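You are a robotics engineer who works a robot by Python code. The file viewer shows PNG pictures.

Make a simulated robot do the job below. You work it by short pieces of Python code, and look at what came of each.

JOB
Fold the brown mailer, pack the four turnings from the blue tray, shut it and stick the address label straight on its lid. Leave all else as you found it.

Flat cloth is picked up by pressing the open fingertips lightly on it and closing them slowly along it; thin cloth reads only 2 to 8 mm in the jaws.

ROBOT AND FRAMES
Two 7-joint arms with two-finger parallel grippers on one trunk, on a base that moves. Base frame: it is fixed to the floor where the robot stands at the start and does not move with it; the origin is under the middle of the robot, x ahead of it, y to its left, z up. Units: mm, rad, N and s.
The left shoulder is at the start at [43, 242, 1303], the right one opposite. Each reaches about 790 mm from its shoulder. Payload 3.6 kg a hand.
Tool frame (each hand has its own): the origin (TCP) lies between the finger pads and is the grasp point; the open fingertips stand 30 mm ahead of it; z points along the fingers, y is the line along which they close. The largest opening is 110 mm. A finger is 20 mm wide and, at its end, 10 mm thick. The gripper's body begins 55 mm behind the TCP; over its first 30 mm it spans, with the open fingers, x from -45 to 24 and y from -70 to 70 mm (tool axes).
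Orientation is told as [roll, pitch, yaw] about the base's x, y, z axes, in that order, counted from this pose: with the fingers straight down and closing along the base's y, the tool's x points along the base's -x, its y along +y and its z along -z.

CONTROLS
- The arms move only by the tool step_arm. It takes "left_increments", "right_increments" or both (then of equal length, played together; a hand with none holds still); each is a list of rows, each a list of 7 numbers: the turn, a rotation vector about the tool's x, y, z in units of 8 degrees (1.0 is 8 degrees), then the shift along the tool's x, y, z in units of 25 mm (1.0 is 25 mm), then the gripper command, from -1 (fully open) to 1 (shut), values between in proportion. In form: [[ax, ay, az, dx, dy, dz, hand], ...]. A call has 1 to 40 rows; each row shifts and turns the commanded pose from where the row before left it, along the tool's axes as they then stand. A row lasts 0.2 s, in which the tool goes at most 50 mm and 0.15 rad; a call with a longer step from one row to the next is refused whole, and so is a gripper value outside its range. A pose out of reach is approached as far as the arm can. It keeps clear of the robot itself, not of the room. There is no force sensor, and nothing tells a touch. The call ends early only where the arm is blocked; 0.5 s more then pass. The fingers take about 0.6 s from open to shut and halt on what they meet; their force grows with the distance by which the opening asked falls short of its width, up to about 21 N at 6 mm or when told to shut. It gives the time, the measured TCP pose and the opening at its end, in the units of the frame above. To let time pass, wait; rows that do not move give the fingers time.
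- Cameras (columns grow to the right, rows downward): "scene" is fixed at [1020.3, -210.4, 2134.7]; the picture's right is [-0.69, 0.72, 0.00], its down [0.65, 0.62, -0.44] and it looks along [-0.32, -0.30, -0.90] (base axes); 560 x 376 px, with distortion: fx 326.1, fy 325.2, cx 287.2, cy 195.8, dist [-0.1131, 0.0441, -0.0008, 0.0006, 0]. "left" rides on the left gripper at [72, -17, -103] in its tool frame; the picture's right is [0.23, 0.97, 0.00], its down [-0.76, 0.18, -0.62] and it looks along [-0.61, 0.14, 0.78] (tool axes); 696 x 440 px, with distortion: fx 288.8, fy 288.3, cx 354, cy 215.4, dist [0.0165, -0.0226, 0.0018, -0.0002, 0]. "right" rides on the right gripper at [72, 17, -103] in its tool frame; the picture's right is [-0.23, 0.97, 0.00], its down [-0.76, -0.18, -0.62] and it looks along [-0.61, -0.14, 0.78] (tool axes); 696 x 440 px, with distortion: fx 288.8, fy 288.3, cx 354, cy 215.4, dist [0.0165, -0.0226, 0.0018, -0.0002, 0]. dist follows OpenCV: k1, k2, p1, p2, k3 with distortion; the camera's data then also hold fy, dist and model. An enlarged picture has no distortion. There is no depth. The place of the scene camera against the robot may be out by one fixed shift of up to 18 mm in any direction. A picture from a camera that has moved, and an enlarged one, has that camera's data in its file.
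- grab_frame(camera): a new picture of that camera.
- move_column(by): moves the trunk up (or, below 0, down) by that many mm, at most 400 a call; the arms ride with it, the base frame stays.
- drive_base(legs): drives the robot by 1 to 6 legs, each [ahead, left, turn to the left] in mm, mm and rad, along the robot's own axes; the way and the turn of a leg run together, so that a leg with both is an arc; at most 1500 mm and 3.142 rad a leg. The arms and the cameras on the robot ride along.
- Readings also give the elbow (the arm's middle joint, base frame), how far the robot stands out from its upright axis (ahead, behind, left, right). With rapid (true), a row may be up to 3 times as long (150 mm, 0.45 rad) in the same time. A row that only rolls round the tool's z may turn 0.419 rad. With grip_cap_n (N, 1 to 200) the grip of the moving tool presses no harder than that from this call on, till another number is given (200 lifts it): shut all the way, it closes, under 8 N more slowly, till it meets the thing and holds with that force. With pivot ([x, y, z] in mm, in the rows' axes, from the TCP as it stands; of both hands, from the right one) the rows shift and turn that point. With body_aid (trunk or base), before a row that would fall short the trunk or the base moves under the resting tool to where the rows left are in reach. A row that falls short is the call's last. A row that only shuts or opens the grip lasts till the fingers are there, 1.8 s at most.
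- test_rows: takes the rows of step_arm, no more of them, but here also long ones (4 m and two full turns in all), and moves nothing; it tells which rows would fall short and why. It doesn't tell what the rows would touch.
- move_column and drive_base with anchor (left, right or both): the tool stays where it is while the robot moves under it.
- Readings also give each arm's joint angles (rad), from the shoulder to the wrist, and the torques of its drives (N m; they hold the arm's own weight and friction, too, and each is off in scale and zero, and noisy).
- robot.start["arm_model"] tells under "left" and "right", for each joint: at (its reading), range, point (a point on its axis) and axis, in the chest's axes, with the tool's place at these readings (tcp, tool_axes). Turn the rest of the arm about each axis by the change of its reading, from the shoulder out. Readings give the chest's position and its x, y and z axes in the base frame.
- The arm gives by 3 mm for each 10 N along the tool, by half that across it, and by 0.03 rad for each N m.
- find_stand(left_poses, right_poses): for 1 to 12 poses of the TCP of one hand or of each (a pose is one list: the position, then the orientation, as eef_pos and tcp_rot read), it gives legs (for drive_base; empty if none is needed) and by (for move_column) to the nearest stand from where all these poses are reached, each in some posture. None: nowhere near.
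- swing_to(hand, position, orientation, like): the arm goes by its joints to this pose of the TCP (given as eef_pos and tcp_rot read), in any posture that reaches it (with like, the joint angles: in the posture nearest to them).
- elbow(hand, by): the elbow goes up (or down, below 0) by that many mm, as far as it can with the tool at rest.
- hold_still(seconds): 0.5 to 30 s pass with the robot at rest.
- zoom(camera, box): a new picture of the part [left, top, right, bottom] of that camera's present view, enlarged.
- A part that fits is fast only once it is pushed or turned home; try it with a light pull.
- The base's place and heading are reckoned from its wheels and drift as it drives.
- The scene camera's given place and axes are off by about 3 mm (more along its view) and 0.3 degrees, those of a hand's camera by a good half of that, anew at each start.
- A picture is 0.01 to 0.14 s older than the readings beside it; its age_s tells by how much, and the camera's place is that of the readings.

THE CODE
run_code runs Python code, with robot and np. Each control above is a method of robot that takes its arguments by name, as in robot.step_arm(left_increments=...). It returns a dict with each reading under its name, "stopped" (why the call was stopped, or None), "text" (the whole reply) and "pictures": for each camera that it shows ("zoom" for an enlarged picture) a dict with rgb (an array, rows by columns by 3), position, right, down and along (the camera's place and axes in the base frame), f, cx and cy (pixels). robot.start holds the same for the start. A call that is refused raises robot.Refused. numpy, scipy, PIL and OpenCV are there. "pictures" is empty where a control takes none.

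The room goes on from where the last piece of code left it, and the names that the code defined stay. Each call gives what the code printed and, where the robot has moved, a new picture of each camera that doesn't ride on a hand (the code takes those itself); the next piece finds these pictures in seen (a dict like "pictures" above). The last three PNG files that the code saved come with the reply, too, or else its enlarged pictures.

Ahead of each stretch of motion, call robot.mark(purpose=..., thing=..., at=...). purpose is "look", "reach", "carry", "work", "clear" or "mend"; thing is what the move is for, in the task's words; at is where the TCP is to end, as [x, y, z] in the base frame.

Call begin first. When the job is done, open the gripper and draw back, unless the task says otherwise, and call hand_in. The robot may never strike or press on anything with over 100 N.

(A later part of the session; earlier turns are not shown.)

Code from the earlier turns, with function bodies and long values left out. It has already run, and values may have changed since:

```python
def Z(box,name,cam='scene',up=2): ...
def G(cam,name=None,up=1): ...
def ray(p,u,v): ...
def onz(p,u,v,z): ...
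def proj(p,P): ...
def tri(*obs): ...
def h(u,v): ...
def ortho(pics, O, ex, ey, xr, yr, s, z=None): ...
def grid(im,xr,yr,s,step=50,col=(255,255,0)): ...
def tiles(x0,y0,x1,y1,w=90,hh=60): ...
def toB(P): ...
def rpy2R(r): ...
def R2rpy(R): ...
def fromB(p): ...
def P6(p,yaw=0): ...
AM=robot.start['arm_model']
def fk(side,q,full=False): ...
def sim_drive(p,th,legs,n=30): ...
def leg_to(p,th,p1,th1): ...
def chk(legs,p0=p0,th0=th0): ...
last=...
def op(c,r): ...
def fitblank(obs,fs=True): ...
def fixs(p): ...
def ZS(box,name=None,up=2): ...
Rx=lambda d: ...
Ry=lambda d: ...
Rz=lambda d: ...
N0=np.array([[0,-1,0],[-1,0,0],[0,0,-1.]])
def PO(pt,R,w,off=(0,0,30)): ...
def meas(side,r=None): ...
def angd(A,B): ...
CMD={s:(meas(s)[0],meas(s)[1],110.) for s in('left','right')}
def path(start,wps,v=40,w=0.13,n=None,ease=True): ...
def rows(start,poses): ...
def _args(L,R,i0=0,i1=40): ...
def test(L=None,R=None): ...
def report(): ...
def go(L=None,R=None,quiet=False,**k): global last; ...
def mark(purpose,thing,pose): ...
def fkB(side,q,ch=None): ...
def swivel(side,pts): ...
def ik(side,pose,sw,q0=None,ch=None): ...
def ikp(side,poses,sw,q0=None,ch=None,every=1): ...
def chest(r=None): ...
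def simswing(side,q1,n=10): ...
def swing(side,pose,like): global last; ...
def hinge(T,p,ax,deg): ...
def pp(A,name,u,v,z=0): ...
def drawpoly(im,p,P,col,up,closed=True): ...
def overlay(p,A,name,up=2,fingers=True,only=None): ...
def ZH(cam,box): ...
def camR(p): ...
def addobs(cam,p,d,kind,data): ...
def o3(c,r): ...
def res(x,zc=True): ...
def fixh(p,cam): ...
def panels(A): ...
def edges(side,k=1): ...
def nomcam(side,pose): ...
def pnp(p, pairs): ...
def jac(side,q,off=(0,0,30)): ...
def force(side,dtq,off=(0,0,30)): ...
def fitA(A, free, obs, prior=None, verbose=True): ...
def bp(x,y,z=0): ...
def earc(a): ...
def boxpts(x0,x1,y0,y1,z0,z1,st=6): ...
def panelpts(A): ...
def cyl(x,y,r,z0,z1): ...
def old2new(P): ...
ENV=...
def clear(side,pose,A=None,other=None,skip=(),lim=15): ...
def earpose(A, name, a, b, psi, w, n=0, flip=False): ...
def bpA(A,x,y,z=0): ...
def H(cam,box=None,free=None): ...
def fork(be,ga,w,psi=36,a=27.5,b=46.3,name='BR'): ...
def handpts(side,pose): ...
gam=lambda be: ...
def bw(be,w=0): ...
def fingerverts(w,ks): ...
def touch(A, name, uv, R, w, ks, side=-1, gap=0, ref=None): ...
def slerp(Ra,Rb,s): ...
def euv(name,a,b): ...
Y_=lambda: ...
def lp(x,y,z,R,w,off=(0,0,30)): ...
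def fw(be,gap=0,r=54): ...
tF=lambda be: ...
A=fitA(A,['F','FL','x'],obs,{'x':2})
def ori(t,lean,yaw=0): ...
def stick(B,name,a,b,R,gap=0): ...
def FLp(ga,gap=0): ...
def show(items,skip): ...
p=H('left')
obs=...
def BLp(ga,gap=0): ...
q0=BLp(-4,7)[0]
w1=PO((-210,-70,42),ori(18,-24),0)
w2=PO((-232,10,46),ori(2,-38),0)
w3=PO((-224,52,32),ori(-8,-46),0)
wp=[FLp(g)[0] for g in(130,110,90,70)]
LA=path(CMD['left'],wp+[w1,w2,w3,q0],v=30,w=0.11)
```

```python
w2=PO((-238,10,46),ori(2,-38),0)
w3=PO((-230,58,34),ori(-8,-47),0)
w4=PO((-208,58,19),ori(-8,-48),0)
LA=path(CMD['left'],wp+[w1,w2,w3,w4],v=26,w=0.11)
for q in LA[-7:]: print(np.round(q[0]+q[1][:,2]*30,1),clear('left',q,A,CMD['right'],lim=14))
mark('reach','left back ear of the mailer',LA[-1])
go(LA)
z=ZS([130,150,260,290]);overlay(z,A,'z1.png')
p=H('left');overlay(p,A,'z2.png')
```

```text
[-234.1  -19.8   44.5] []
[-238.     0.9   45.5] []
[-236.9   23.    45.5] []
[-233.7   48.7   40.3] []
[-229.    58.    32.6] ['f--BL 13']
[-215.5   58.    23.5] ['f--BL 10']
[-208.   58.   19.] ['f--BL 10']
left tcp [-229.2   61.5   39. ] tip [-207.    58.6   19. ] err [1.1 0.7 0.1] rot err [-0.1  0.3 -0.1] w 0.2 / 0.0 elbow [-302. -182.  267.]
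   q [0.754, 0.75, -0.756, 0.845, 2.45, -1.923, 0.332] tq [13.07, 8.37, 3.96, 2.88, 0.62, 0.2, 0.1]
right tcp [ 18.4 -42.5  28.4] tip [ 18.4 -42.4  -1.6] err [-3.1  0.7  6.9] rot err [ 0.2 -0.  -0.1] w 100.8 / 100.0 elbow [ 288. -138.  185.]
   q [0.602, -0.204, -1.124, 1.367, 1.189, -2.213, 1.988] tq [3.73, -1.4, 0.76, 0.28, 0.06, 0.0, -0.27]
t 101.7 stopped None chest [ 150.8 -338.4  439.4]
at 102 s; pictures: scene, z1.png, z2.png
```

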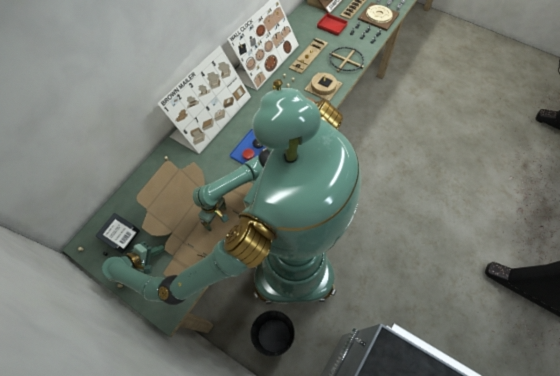

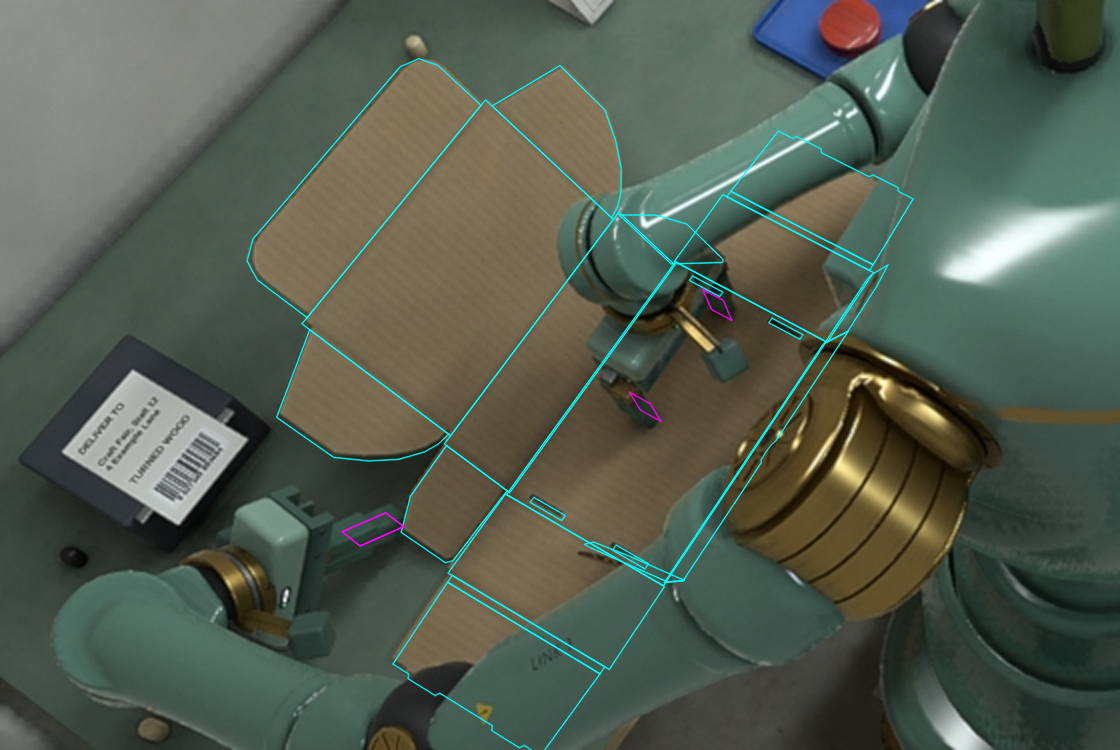

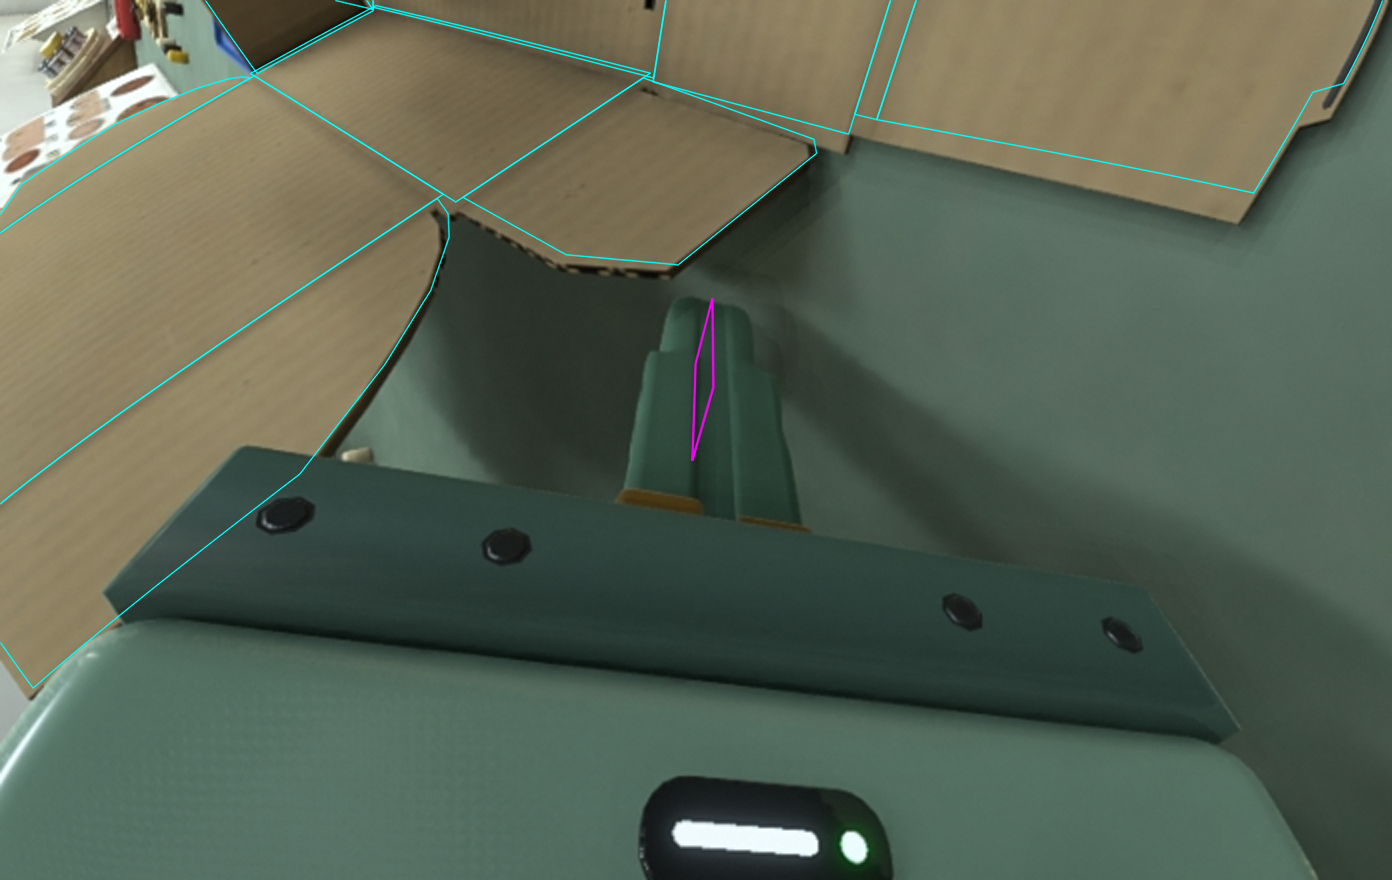

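```python
obs=[(p,h(846,153),'SL',(-185.8,74.8)),(p,h(1240,223),'IL',(-260.5,67.7)),(p,h(672,269),'BL',(-180.7,126.3)),(p,h(556,262),'BL',(-156,139)),(p,h(650,8),'floor',(-108.3,54)),(p,h(453,213),'BL',(-112,141.7))]
B=fitA(A,['x','y','B','BL'],obs)
B=fitA(A,['x','y','yaw','B','BL'],obs)
print(np.round(toB(p['position'])-nomcam('left',CMD['left']),1))
z=ZS([160,215,220,275]);overlay(z,A,'z1.png')
```

```text
{'x': -25.2, 'y': -54.7, 'B': 56.1, 'BL': -0.9} res [ 0.4  0.4  0.3  0.2 -0.2  0.   0.3  0.1  0.3 -0.3 -0.2 -0.5 -0.2  1.1 -0.3 -0.4 -1.2 -1.7]
{'x': -25.4, 'y': -55.2, 'yaw': 3.3, 'B': 55.9, 'BL': -0.8} res [ 0.4  0.4  0.3  0.2 -0.   0.   0.3  0.1  0.3 -0.3 -0.2 -0.5 -0.2  1.  -0.3 -0.4 -1.2 -1.8]
[-1.5  0.2  1.3]
at 102 s; pictures: z1.png
```

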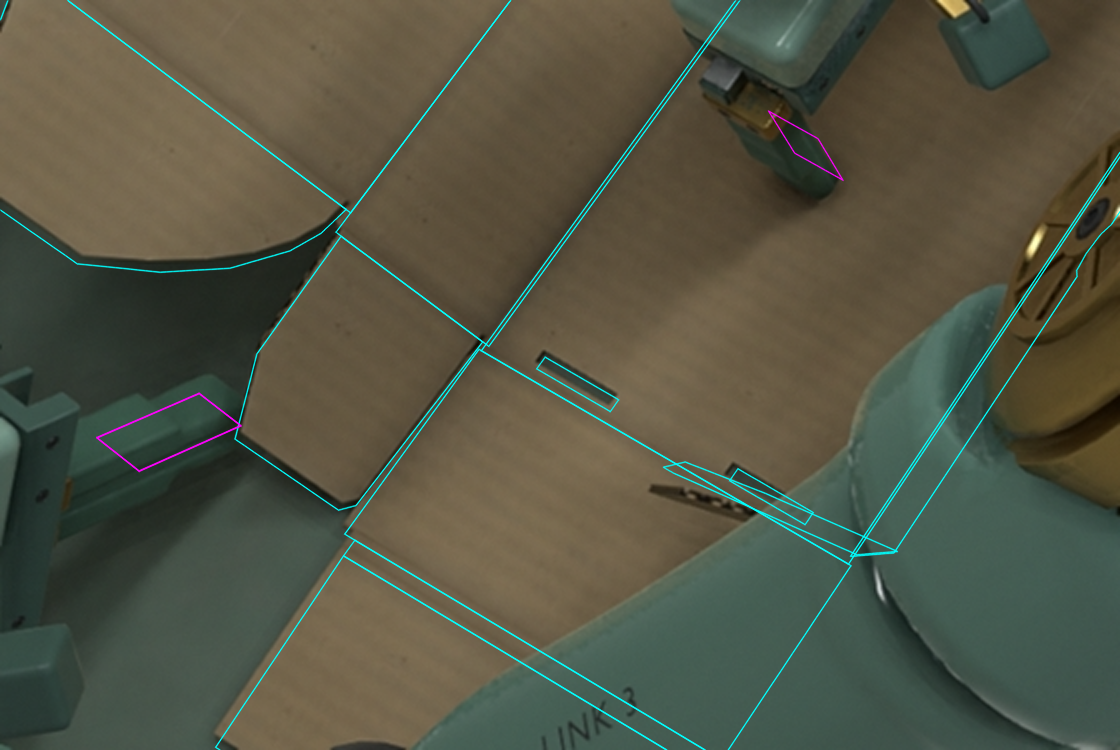

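```python
A.update(x=-25,y=-56,yaw=2.8,B=56,BL=-1,FL=73)
wp=[BLp(-1,3)[0]]+[BLp(g)[0] for g in(10,25,40,60,80,100,120,138,156)]
LB=path(CMD['left'],wp,v=14,w=0.1)
for g in(138,156):
    q,Bq=BLp(g);print(clear('left',q,Bq,CMD['right'],lim=14))
for q in LB[:4]: print(np.round(q[0]+q[1][:,2]*30,1),clear('left',q,A,CMD['right'],lim=14))
r=test(LB)
```

```text
['f+-BL 4', 'f--BL 1']
['f+-BL 1', 'f--BL 0']
[-200.    57.1   14.6] ['f+-table 9.9', 'f+-BL 14', 'f--BL 7']
[-195.5   51.3   13.1] ['f+-table 8.6', 'f+-BL 8', 'f--BL 1']
[-197.5   38.8   18.9] ['f+-BL -0', 'f--BL 0']
[-197.1   27.2   22.5] ['f+-BL 0', 'f--BL 0']
TEST 16 rows: every row is in reach
at 102 s; pictures: scene
```

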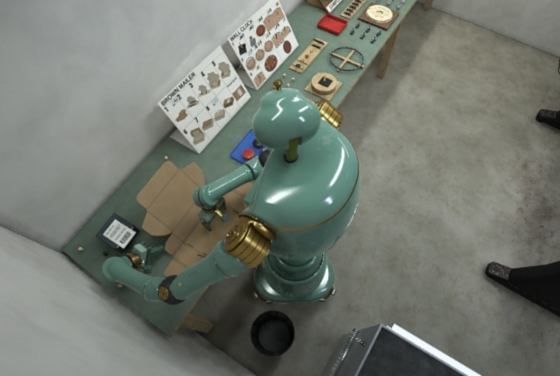

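```python
mark('work','left back ear of the mailer (fold in)',LB[-1])
go(LB)
Bq=BLp(156)[1];Bq['FL']=73
z=ZS([130,150,260,290]);overlay(z,Bq,'z1.png')
p=H('left');overlay(p,Bq,'z2.png')
p2=H('right');overlay(p2,Bq,'z3.png')
```

```text
left tcp [-114.    -5.7   55. ] tip [-100.3    5.3   30.7] err [-0.5  0.9  1.1] rot err [ 0.2 -0.2 -0.1] w 0.2 / 0.0 elbow [-352. -312.  272.]
   q [0.204, 1.049, -0.67, 2.04, 1.314, -0.951, 0.972] tq [7.47, 7.82, 4.45, 3.69, 0.23, 0.47, 0.05]
right tcp [ 18.4 -42.5  28.4] tip [ 18.4 -42.4  -1.6] err [-3.1  0.7  6.9] rot err [ 0.2 -0.  -0.1] w 100.8 / 100.0 elbow [ 288. -138.  185.]
   q [0.602, -0.204, -1.124, 1.367, 1.19, -2.213, 1.988] tq [3.72, -2.1, 0.83, 0.17, 0.05, -0.04, -0.23]
t 105.2 stopped None chest [ 150.6 -338.5  439.4]
at 105 s; pictures: scene, z1.png, z2.png, z3.png
```

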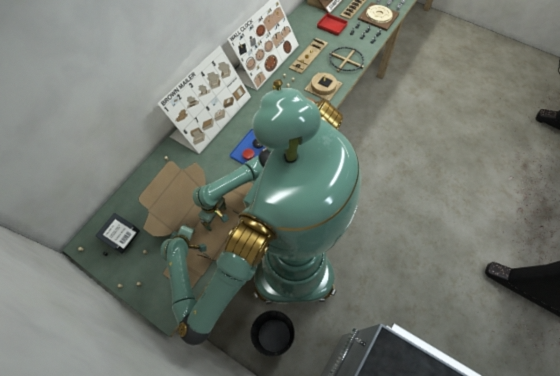

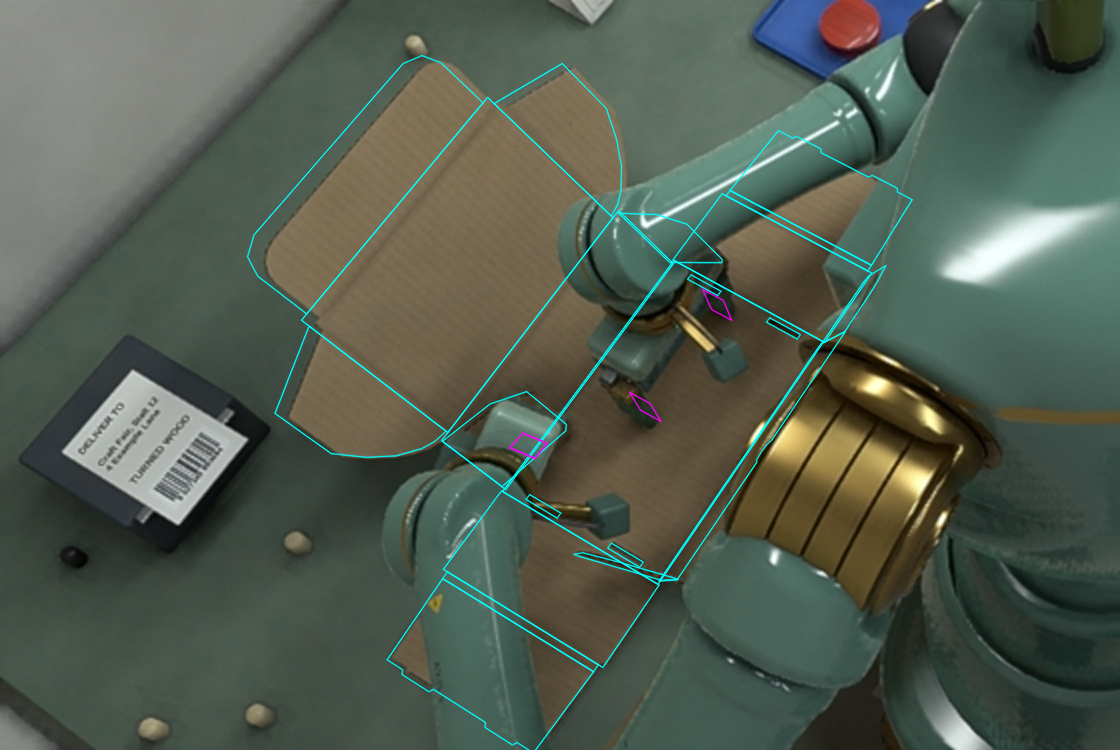

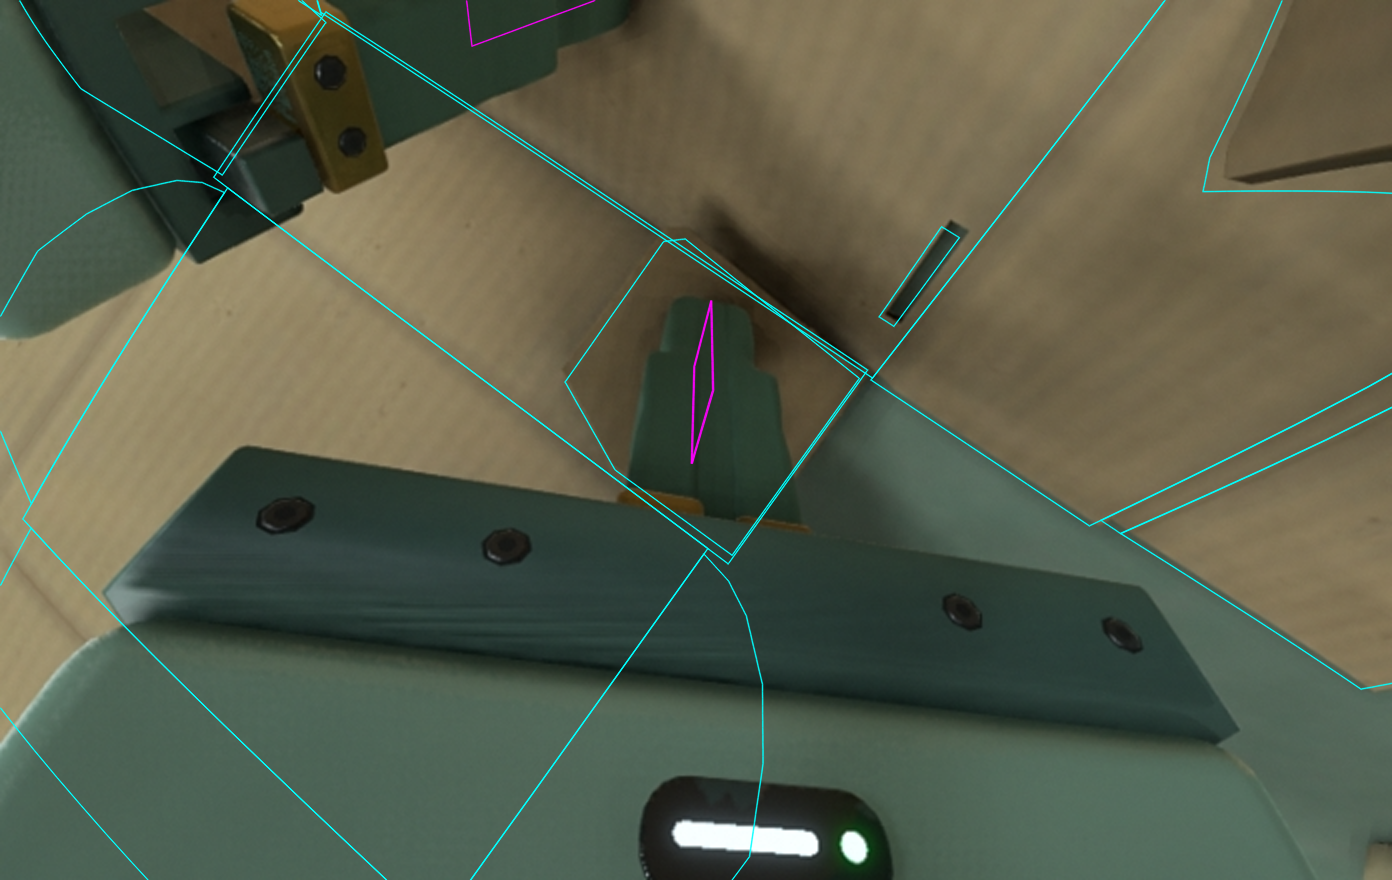

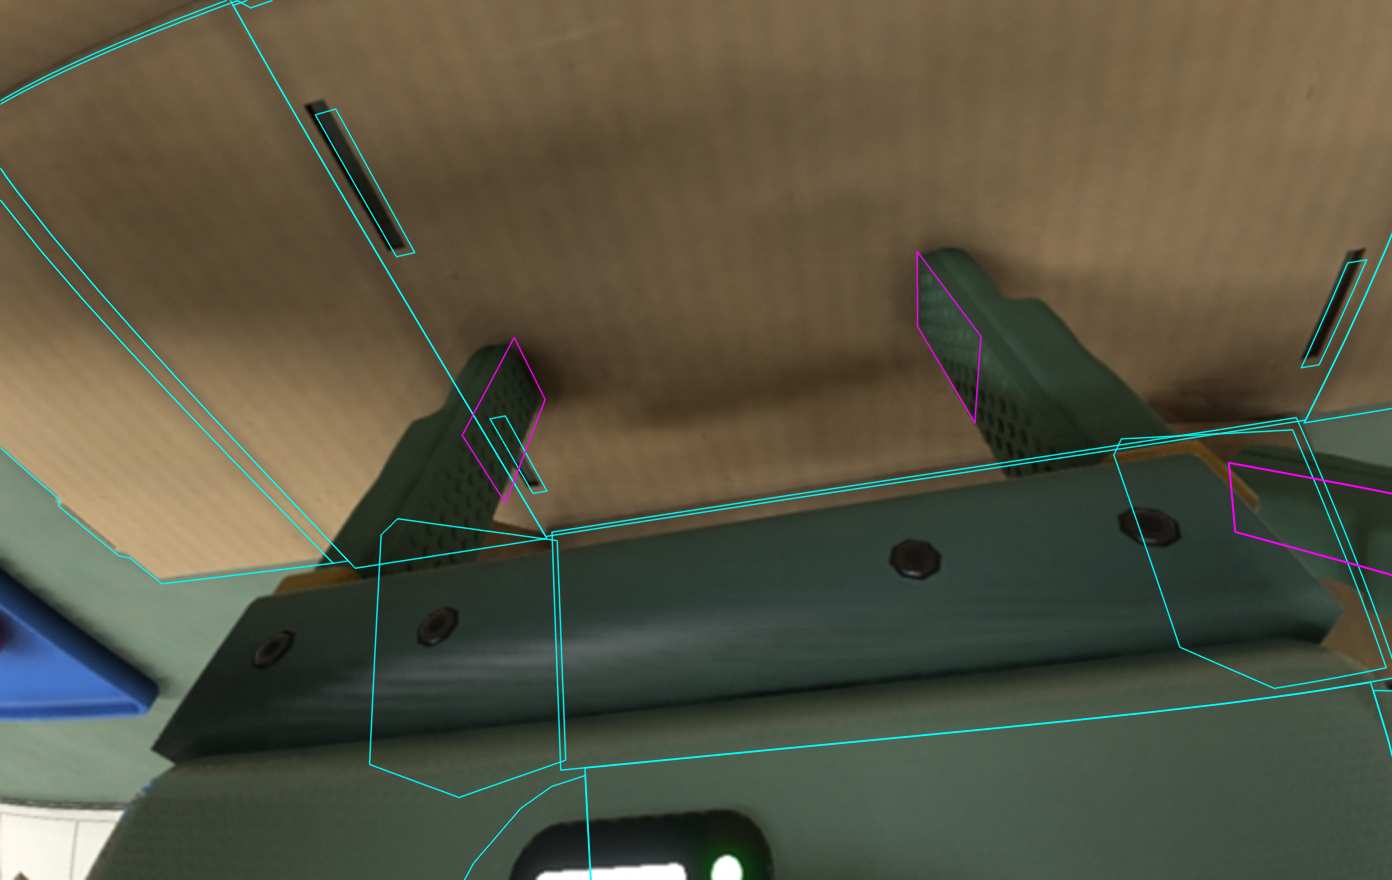

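```python
A.update(x=-24.7,y=-57,yaw=3.0,B=58,BL=77,FL=73)
def sp(sd,s,z,lam,w,y=0,k=None,tilt=0):
    # pose for side sd (-1 left, +1 right): tip edge of the outer pad (k='in': of the inner pad) at s outward of the floor crease
    ky=-sd if k is None else sd
    return lp(sd*(115.4+s),y,z,Ry(sd*lam)@Rx(tilt)@N0,w,(0,ky*w/2,30))
wp=[BLp(g)[0] for g in(135,115,95,75)]
h1=lp(-192,12,42,Ry(-20)@Rx(4)@N0,10)
h2=sp(-1,153,24,5,84)
h3=sp(-1,153,10,2.8,100)
LC=path(CMD['left'],wp+[h1,h2,h3],v=26,w=0.11)
for q in LC: print(np.round(q[0]+q[1][:,2]*30,1),round(q[2]),clear('left',q,A,CMD['right'],lim=14))
r=test(LC)
```

```text
[-106.4   -4.8   34.4] 0 ['f+-BL 5']
[-125.2  -18.1   40.4] 0 ['f+-BL -1', 'f--BL 7']
[-146.6  -22.4   40.7] 0 ['f+-BL -1', 'f--BL -1']
[-166.2  -18.3   39.4] 0 ['f+-BL 12', 'f--BL 3']
[-188.1  -29.9   40. ] 4 []
[-208.   -48.5   41.9] 8 []
[-224.2  -58.4   41.1] 22 []
[-239.6  -64.7   36.9] 50 []
[-249.9  -68.5   29.8] 77 []
[-247.5  -68.8   19.7] 94 []
[-242.9  -68.4   12.4] 100 ['f+-table 13.1', 'f+-IL 12']
TEST 11 rows: every row is in reach
at 105 s; pictures: scene
```

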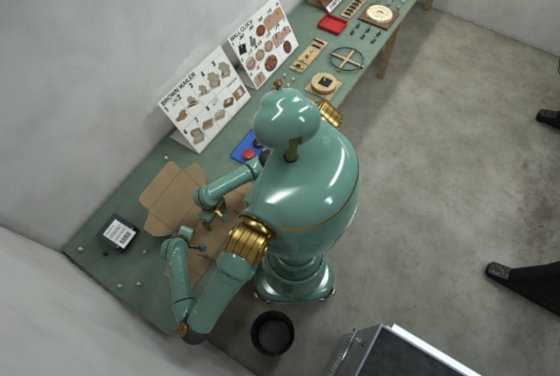

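```python
mark('reach','left side wall of the mailer (outer edge)',LC[-1])
go(LC)
z=ZS([130,150,260,290]);overlay(z,A,'z1.png')
p=H('left');overlay(p,A,'z2.png')
edges('left',1)
```

```text
left tcp [-243.   -70.    42.1] tip [-241.5  -70.    12.1] err [ 1.3 -1.5 -0.3] rot err [-0.2 -0.1  0.1] w 99.5 / 100.0 elbow [-384. -309.  328.]
   q [0.344, 1.243, -0.796, 1.991, 1.534, -1.485, 1.063] tq [6.89, 10.48, 5.03, 2.63, 0.0, 0.06, 0.1]
right tcp [ 18.4 -42.5  28.4] tip [ 18.4 -42.4  -1.6] err [-3.1  0.7  6.9] rot err [ 0.2 -0.  -0.1] w 100.8 / 100.0 elbow [ 288. -138.  185.]
   q [0.602, -0.204, -1.124, 1.367, 1.19, -2.213, 1.988] tq [3.63, -1.8, 0.87, 0.18, -0.04, 0.12, -0.27]
t 107.7 stopped None chest [ 150.7 -338.4  439.4]
left pad edge [-291.1  -72.7    9.6] back corner [-301.1  -73.3    9.1] other [-191.9  -67.3   14.7]
at 108 s; pictures: scene, z1.png, z2.png
```

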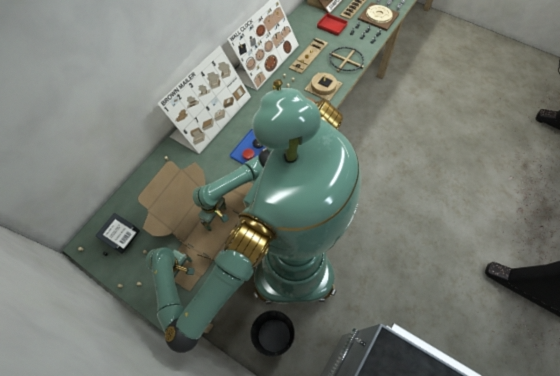

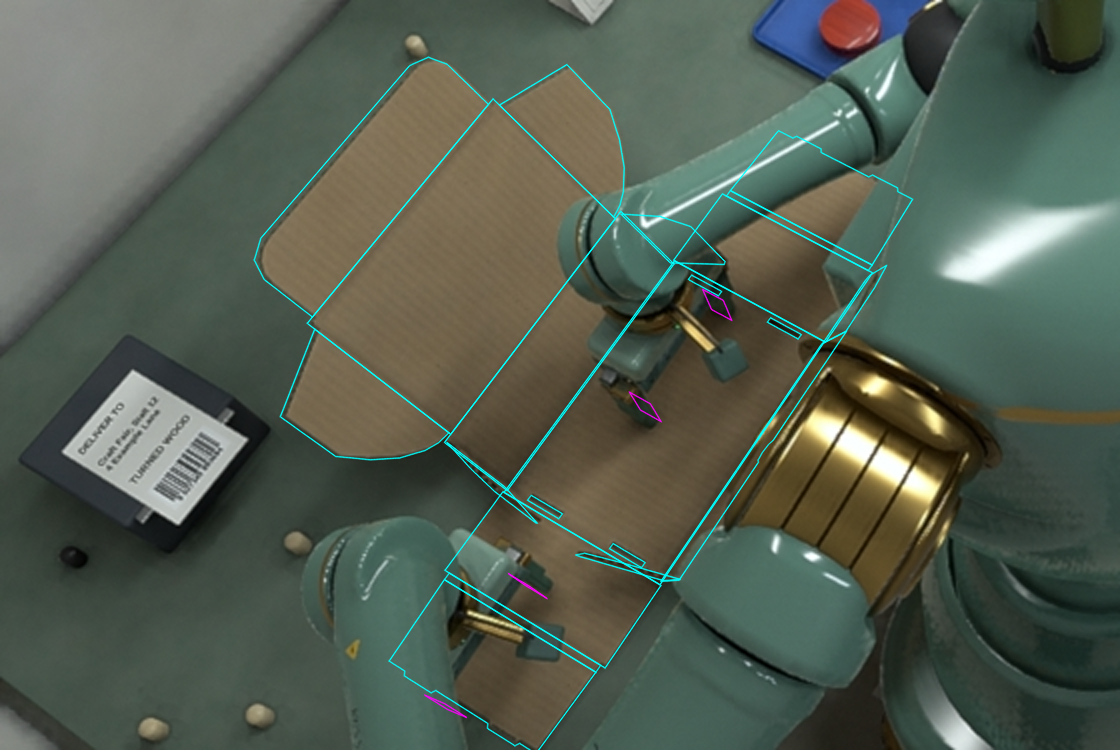

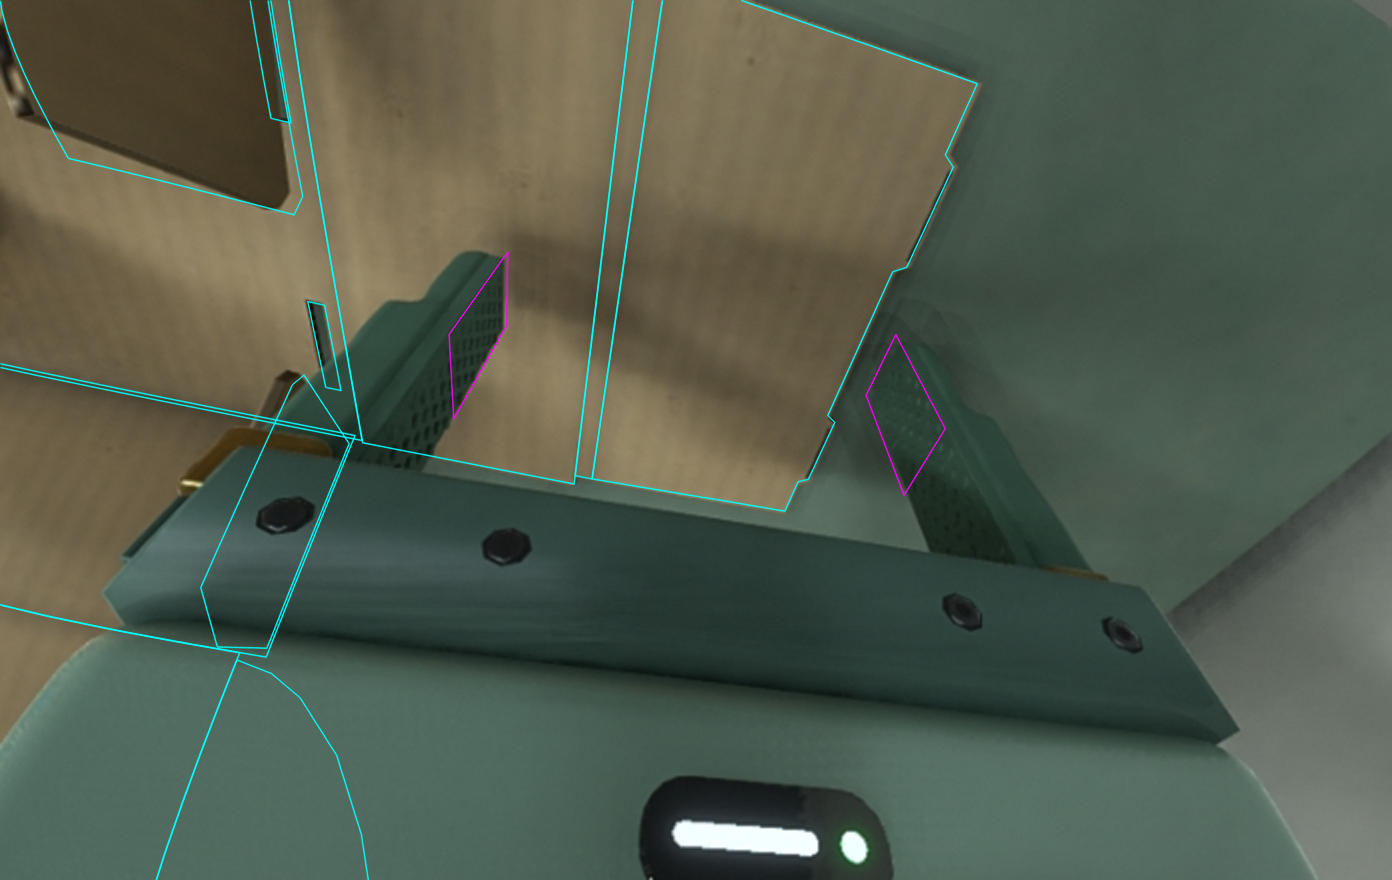

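```python
def spc(sd,s,z,lam,w,wc,**k):
    q=sp(sd,s,z,lam,w,**k);return (q[0],q[1],float(wc))
D=[sp(-1,153,2,2.8,100),sp(-1,153,-4,2.8,100),sp(-1,152.5,-4.8,2.8,100)]
mark('work','left side wall of the mailer (lift its edge)',D[-1])
go(D,quiet=True);edges('left',1);tq0=np.array(last['left_joint torques']);print(tq0)
D=[spc(-1,149.5,-4.8,2.8,100,90),spc(-1,148.5,-4.8,2.8,100,80),spc(-1,148.5,-4.8,2.8,100,78),spc(-1,148.5,-4.8,2.8,100,78)]
go(D,grip_cap_n=2.5);edges('left',1);print(force('left',np.array(last['left_joint torques'])-tq0))
z=H('left',[330,90,560,260]);overlay(z,A,'z1.png')
```

```text
left pad edge [-292.3  -71.4   -2.6] back corner [-302.2  -71.9   -3.1] other [-192.9  -65.8    1.9]
[6.62 8.53 3.91 1.99 0.14 0.53 0.01]
left tcp [-241.3  -68.9   27.2] tip [-240.1  -68.9   -2.8] err [-1.4 -0.7 -0.4] rot err [-0.1  0.5  0.1] w 94.4 / 78.0 elbow [-378. -304.  317.]
   q [0.335, 1.21, -0.808, 1.967, 1.489, -1.478, 1.066] tq [6.37, 7.48, 4.08, 3.53, 0.78, 0.89, 0.08]
right tcp [ 18.5 -42.5  28.4] tip [ 18.5 -42.3  -1.6] err [-3.   0.7  6.9] rot err [ 0.4 -0.   0.1] w 100.7 / 100.0 elbow [ 288. -138.  185.]
   q [0.602, -0.202, -1.124, 1.368, 1.19, -2.213, 1.986] tq [3.59, -2.17, 0.77, 0.35, 0.12, 0.1, -0.21]
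t 114.2 stopped None chest [ 150.5 -338.6  439.4]
left pad edge [-287.2  -71.5   -4.7] back corner [-297.1  -72.    -5.1] other [-193.   -66.4   -0.9]
[ 2.9 -1.3  2.9]
at 114 s; pictures: scene, z1.png
```

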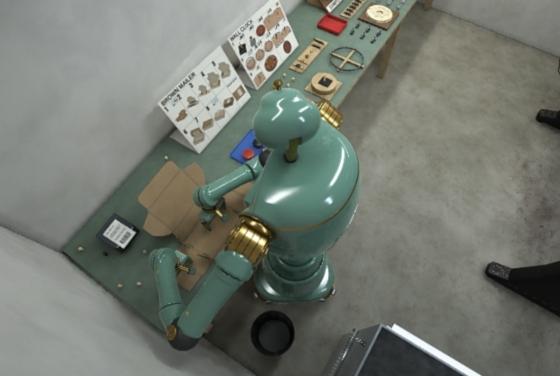

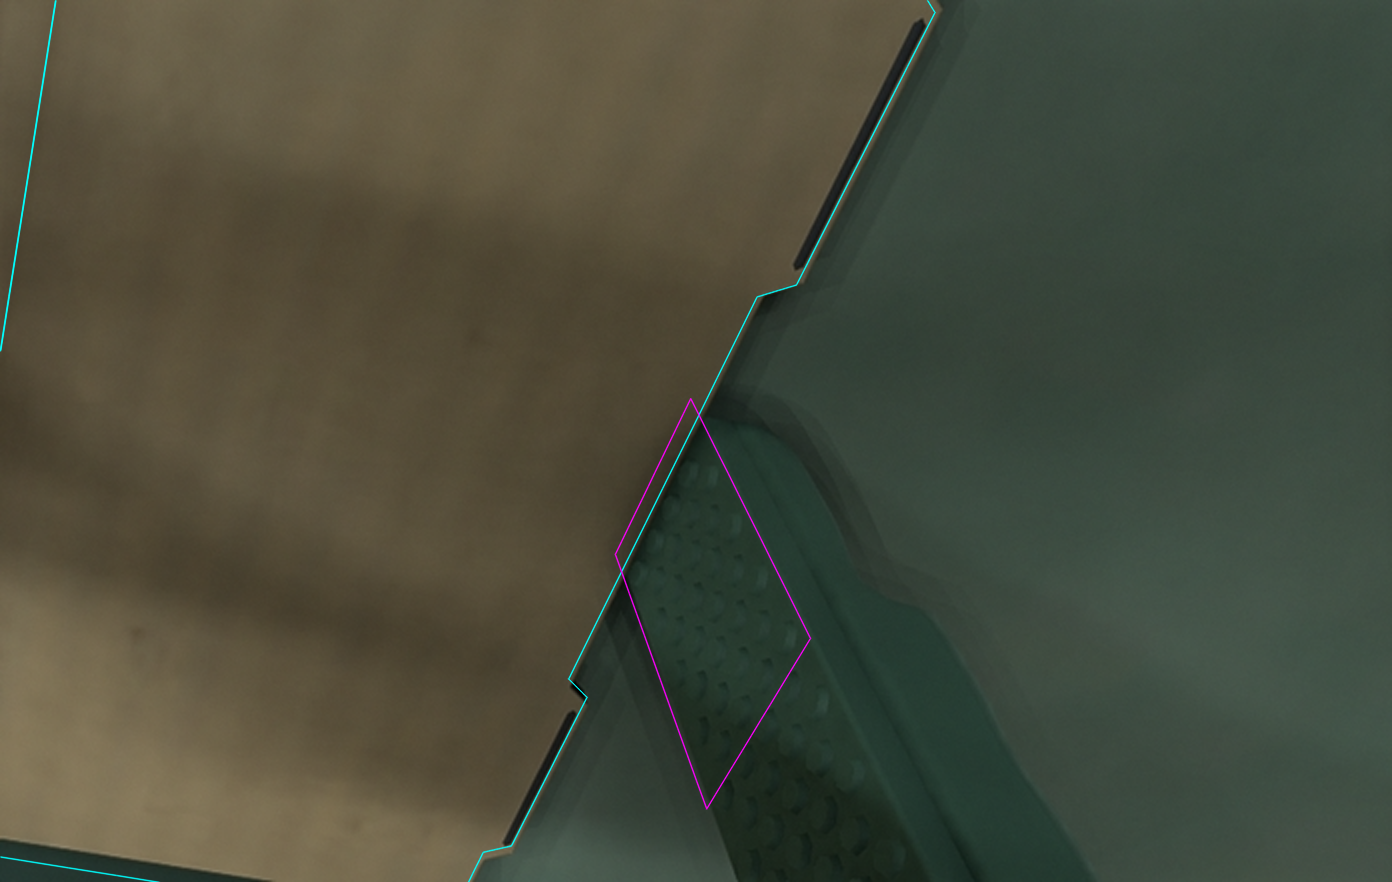

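```python
W0=94.4
wp=[spc(-1,145.6,0,4,W0,78),spc(-1,145,8,9,W0,78),spc(-1,143.8,17,17,W0,78)]
D=path(CMD['left'],wp,v=5,w=0.06)
go(D);edges('left',1)
p=H('left');overlay(p,{**A,'SL':3,'TL':5.5,'IL':5.5},'z1.png')
z=H('left',[330,90,560,260]);overlay(z,None,'z2.png')
```

```text
left tcp [-246.7  -68.5   58.9] tip [-237.9  -67.9   30.2] err [ 0.5  0.1 -0.6] rot err [ 0.3  0.  -0.1] w 81.3 / 78.0 elbow [-392. -322.  354.]
   q [0.281, 1.344, -0.719, 1.92, 1.812, -1.258, 0.726] tq [6.39, 12.14, 5.29, 2.25, 0.16, 0.2, 0.08]
right tcp [ 18.6 -42.4  28.4] tip [ 18.6 -42.3  -1.6] err [-2.9  0.7  6.9] rot err [ 0.3 -0.   0.1] w 100.7 / 100.0 elbow [ 288. -138.  185.]
   q [0.602, -0.204, -1.124, 1.368, 1.19, -2.213, 1.986] tq [3.59, -1.74, 0.88, 0.37, 0.03, 0.08, -0.2]
t 119.2 stopped None chest [ 150.8 -338.4  439.4]
left pad edge [-276.8  -69.8   18.3] back corner [-286.3  -70.3   15.4] other [-199.1  -66.    42.1]
at 119 s; pictures: scene, z1.png, z2.png
```

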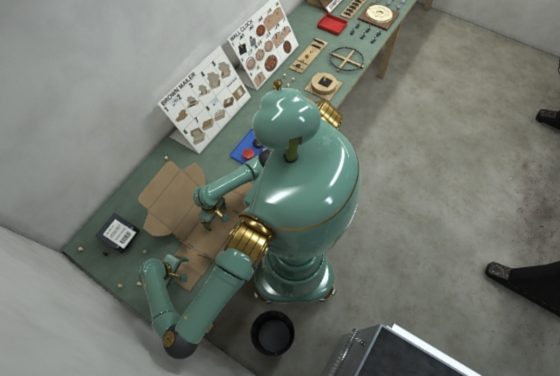

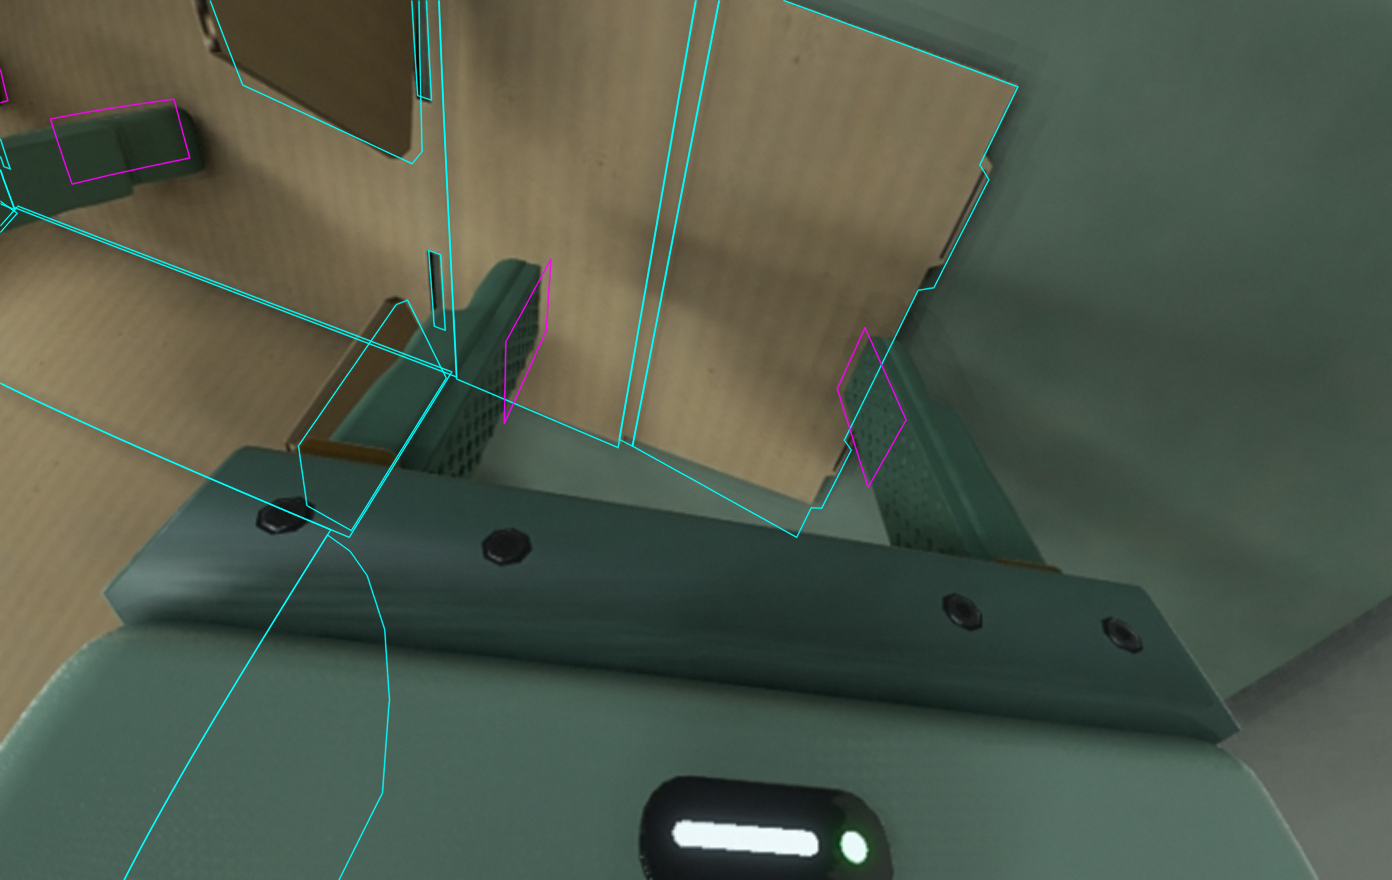

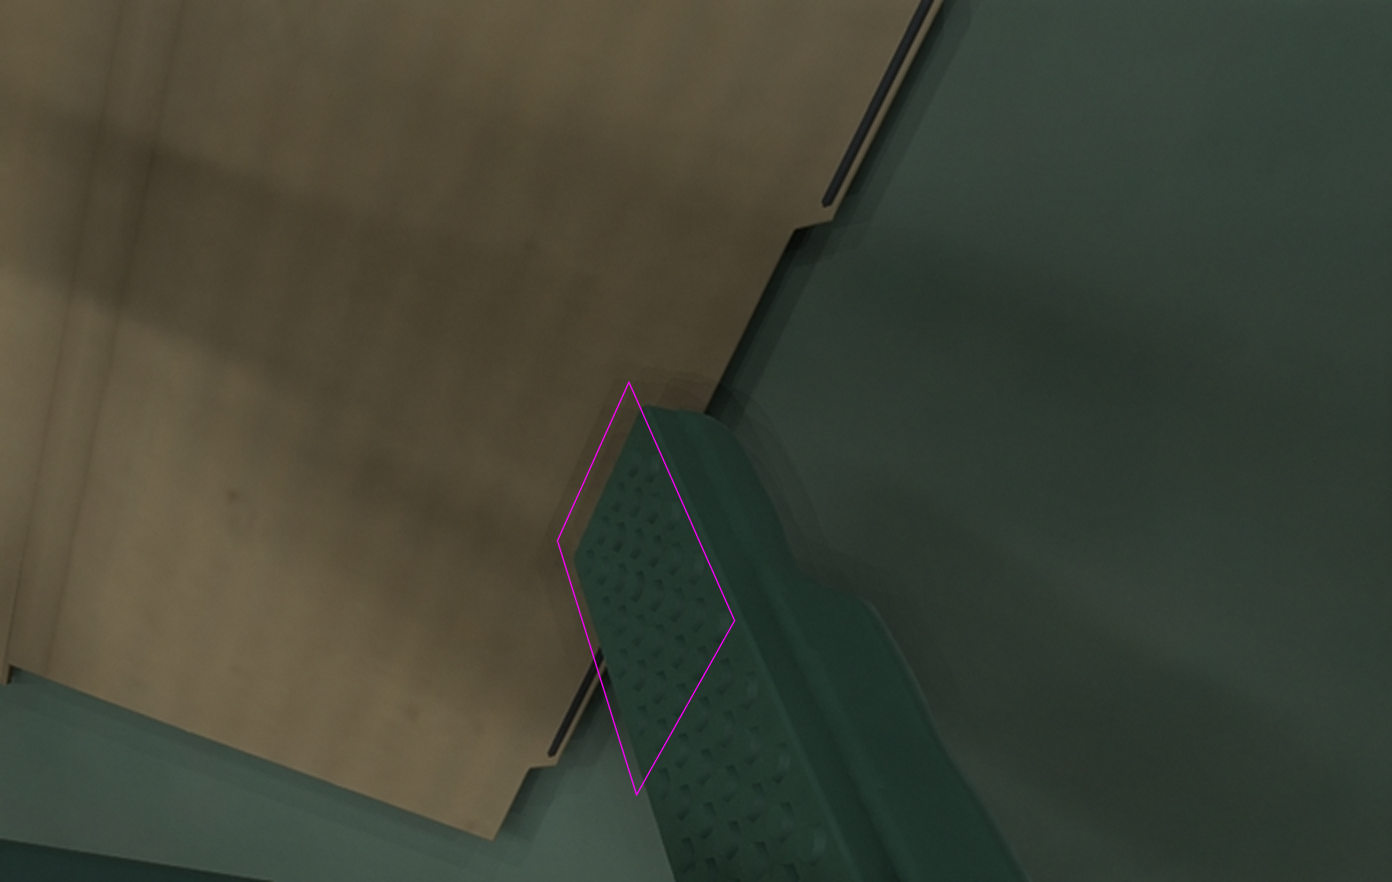

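```python
obs=[(p,h(395,158),'FL',(-176.5,-76.7)),(p,h(215,52),'FL',(-180.7,-126.3)),(p,h(290,447),'BL',(-180.7,126.3)),(p,h(392,298),'BL',(-180.7,80.8)),(p,h(812,502),'IL',(-260.5,67.7)),(p,h(1018,87),'IL',(-260.5,-67.7))]
B=fitA(A,['F','FL','B','BL','x','y'],obs,prior={'x':2,'y':2})
print(np.round(AM['right']['range'],2))
def fpinch(Aq,x,r,w,yaw,psi=0):
    # hand in the plane of the front wall, fingertips r above its crease
    T=panels(Aq)['F'][0];Rl=Rx(-90)@Ry(psi)@Rz(yaw)@N0
    Rl=Rx(90)@Ry(psi)@Rz(yaw)@N0
    return PO((T@np.array([x,-74.4-r,-1.25,1]))[:3],T[:3,:3]@Rl,w)
for yaw in(90,-90):
  for F in(65,72):
    for x in(-30,30):
        q=fpinch({**A,'F':F},x,30,30,yaw);print(yaw,F,x,np.round(q[0]+q[1][:,2]*30),np.round(q[1][:,2],2),np.round(q[1][:,0],2))
        for sw in(30,60,90):
            qq,e,s_,E=ik('right',q,sw);print('    ',sw,np.round(qq,2),round(e,1),np.round(E))
```

```text
{'F': 58.3, 'FL': 76.0, 'B': 58.7, 'BL': 79.3, 'x': -25.5, 'y': -55.6} res [-0.3 -2.1 -1.3  0.7  0.6  1.   0.2 -0.8 -0.9 -0.2  1.2  0.8 -0.4  0.   0.1  0.2  0.8 -0. ]
[[-1.15  2.97]
 [-0.4   2.57]
 [-2.57  2.57]
 [ 0.03  2.51]
 [-2.86  2.86]
 [-2.86  2.86]
 [-3.    3.  ]]
90 65 -30 [ -50. -146.   26.] [-0.02  0.42 -0.91] [ 1.    0.05 -0.  ]
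     30 [ 0.52 -0.38 -1.6   1.45  0.89 -2.33  0.92] 0.0 [ 238. -189.  188.]
     60 [ 0.73 -0.4  -1.75  1.45  1.13 -2.27  1.09] 0.0 [ 229. -146.  218.]
     90 [ 0.73 -0.4  -1.75  1.45  1.13 -2.27  1.09] 0.0 [ 229. -146.  218.]
90 65 30 [  10. -142.   26.] [-0.02  0.42 -0.91] [ 1.    0.05 -0.  ]
     30 [ 0.51 -0.19 -1.59  1.72  0.98 -2.48  1.02] 0.0 [ 292. -178.  167.]
     60 [ 0.89 -0.25 -1.87  1.72  1.31 -2.29  1.3 ] 0.0 [269. -96. 233.]
     90 [ 1.24 -0.4  -2.1   1.72  1.45 -1.92  1.4 ] 0.0 [225. -61. 320.]
90 72 -30 [ -50. -142.   27.] [-0.02  0.31 -0.95] [ 1.    0.05 -0.  ]
     30 [ 0.55 -0.38 -1.52  1.44  1.01 -2.31  0.87] 0.0 [ 238. -179.  193.]
     60 [ 0.88 -0.4  -1.77  1.44  1.31 -2.12  1.06] 0.0 [ 227. -115.  245.]
     90 [ 0.88 -0.4  -1.77  1.44  1.31 -2.12  1.06] 0.0 [ 227. -115.  245.]
90 72 30 [  10. -139.   27.] [-0.02  0.31 -0.95] [ 1.    0.05 -0.  ]
     30 [ 0.53 -0.19 -1.51  1.71  1.11 -2.47  0.98] 0.0 [ 293. -169.  171.]
     60 [ 0.92 -0.22 -1.8   1.71  1.37 -2.2   1.19] 0.0 [277. -87. 238.]
     90 [ 1.29 -0.35 -2.06  1.71  1.49 -1.78  1.26] 0.0 [237. -49. 330.]
-90 65 -30 [ -50. -146.   26.] [-0.02  0.42 -0.91] [-1.   -0.05 -0.  ]
     30 [-0.22 -0.4  -1.09  1.63 -0.22 -1.76  3.  ] 33.6 [ 250. -375.  168.]
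     60 [-0.22 -0.4  -1.09  1.63 -0.22 -1.76  3.  ] 33.6 [ 250. -375.  168.]
     90 [-0.22 -0.4  -1.09  1.63 -0.22 -1.76  3.  ] 33.6 [ 250. -375.  168.]
-90 65 30 [  10. -142.   26.] [-0.02  0.42 -0.91] [-1.   -0.05 -0.  ]
     30 [-0.3  -0.4  -1.03  1.72 -0.26 -1.87  3.  ] 0.9 [ 252. -394.  173.]
     60 [-0.3  -0.4  -1.03  1.72 -0.26 -1.87  3.  ] 0.9 [ 252. -394.  173.]
     90 [-0.3  -0.4  -1.03  1.72 -0.26 -1.87  3.  ] 0.9 [ 252. -394.  173.]
-90 72 -30 [ -50. -142.   27.] [-0.02  0.31 -0.95] [-1.   -0.05 -0.  ]
     30 [-0.16 -0.4  -1.06  1.65 -0.03 -1.86  3.  ] 40.8 [ 249. -358.  165.]
     60 [-0.16 -0.4  -1.06  1.65 -0.03 -1.86  3.  ] 40.8 [ 249. -358.  165.]
     90 [-0.16 -0.4  -1.06  1.65 -0.03 -1.86  3.  ] 40.8 [ 249. -358.  165.]
-90 72 30 [  10. -139.   27.] [-0.02  0.31 -0.95] [-1.   -0.05 -0.  ]
     30 [-0.24 -0.4  -0.99  1.75 -0.05 -2.    3.  ] 9.8 [ 252. -378.  168.]
     60 [-0.24 -0.4  -0.99  1.75 -0.05 -2.    3.  ] 9.8 [ 252. -378.  168.]
     90 [-0.24 -0.4  -0.99  1.75 -0.05 -2.    3.  ] 9.8 [ 252. -378.  168.]
at 119 s; pictures: none, as the robot has not moved
```

```python
A.update(F=58.5,FL=76,B=58.5,BL=79)
r0=CMD['right']
r1=lp(44,8,22,Rz(8)@N0,88)
r2=lp(36,-50,70,Rx(14)@Rz(48)@N0,52)
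r3=fpinch({**A,'F':63},25,86,38,88)
r4=fpinch({**A,'F':63},25,64,34,90)
r5=fpinch({**A,'F':64},25,30,22,90)
RP=path(r0,[r1,r2,r3,r4,r5],v=24,w=0.135)
lw=sp(-1,155,9,45,56)
LP=path(CMD['left'],[sp(-1,152,20,28,70),lw],n=len(RP))
for l,q in zip(LP,RP): print(np.round(q[0]+q[1][:,2]*30,1),round(q[2]),clear('right',q,A,l,lim=10),clear('left',l,A,lim=10))
r=test(LP,RP)
```

```text
[ 20.4 -44.    4.2] 96 ['f+-table 7.8', 'f+-floor 5', 'f--table 7.8', 'f--floor 5'] []
[ 18.7 -47.1  23.7] 87 [] []
[ 18.  -52.4  36.1] 81 [] []
[ 17.3 -61.3  47.2] 75 [] []
[ 16.7 -72.5  56.5] 69 [] []
[ 15.9 -84.8  63.7] 63 [] []
[ 14.8 -97.1  68.4] 56 [] []
[  13.7 -108.3   70.3] 51 [] []
[  12.7 -121.6   71.4] 49 [] []
[  11.3 -136.5   72.4] 46 ['f+-F 1'] []
[   9.8 -150.7   73.3] 44 ['f+-F 6'] []
[   8.3 -162.1   74. ] 42 [] []
[   6.8 -168.4   74.7] 39 [] []
[   5.9 -165.2   67.5] 36 [] ['f+-table 9.7']
[   5.4 -153.7   45.1] 30 ['f+-F 8'] ['f+-table 7.7']
[   5.  -146.3   31.2] 24 ['f+-F 5'] ['f+-table 6.2']
[   4.8 -143.1   25.3] 22 ['f+-F 3'] ['f+-table 5.5']
TEST 17 rows: right hand would fall short: row 9, 10, 11, 12, 13 (row 9: the arm would meet the robot's body; short by 5.0 mm and 0.052 rad; no clear posture reaches the last pose from here; it does with the base -71.0 mm ahead and 71.0 to the left; it does with the tool turned by [0.262, 0.07, 0.0] rad about the base axes; with body_aid the robot looks for a place from which the rows are in reach)
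at 119 s; pictures: scene
```

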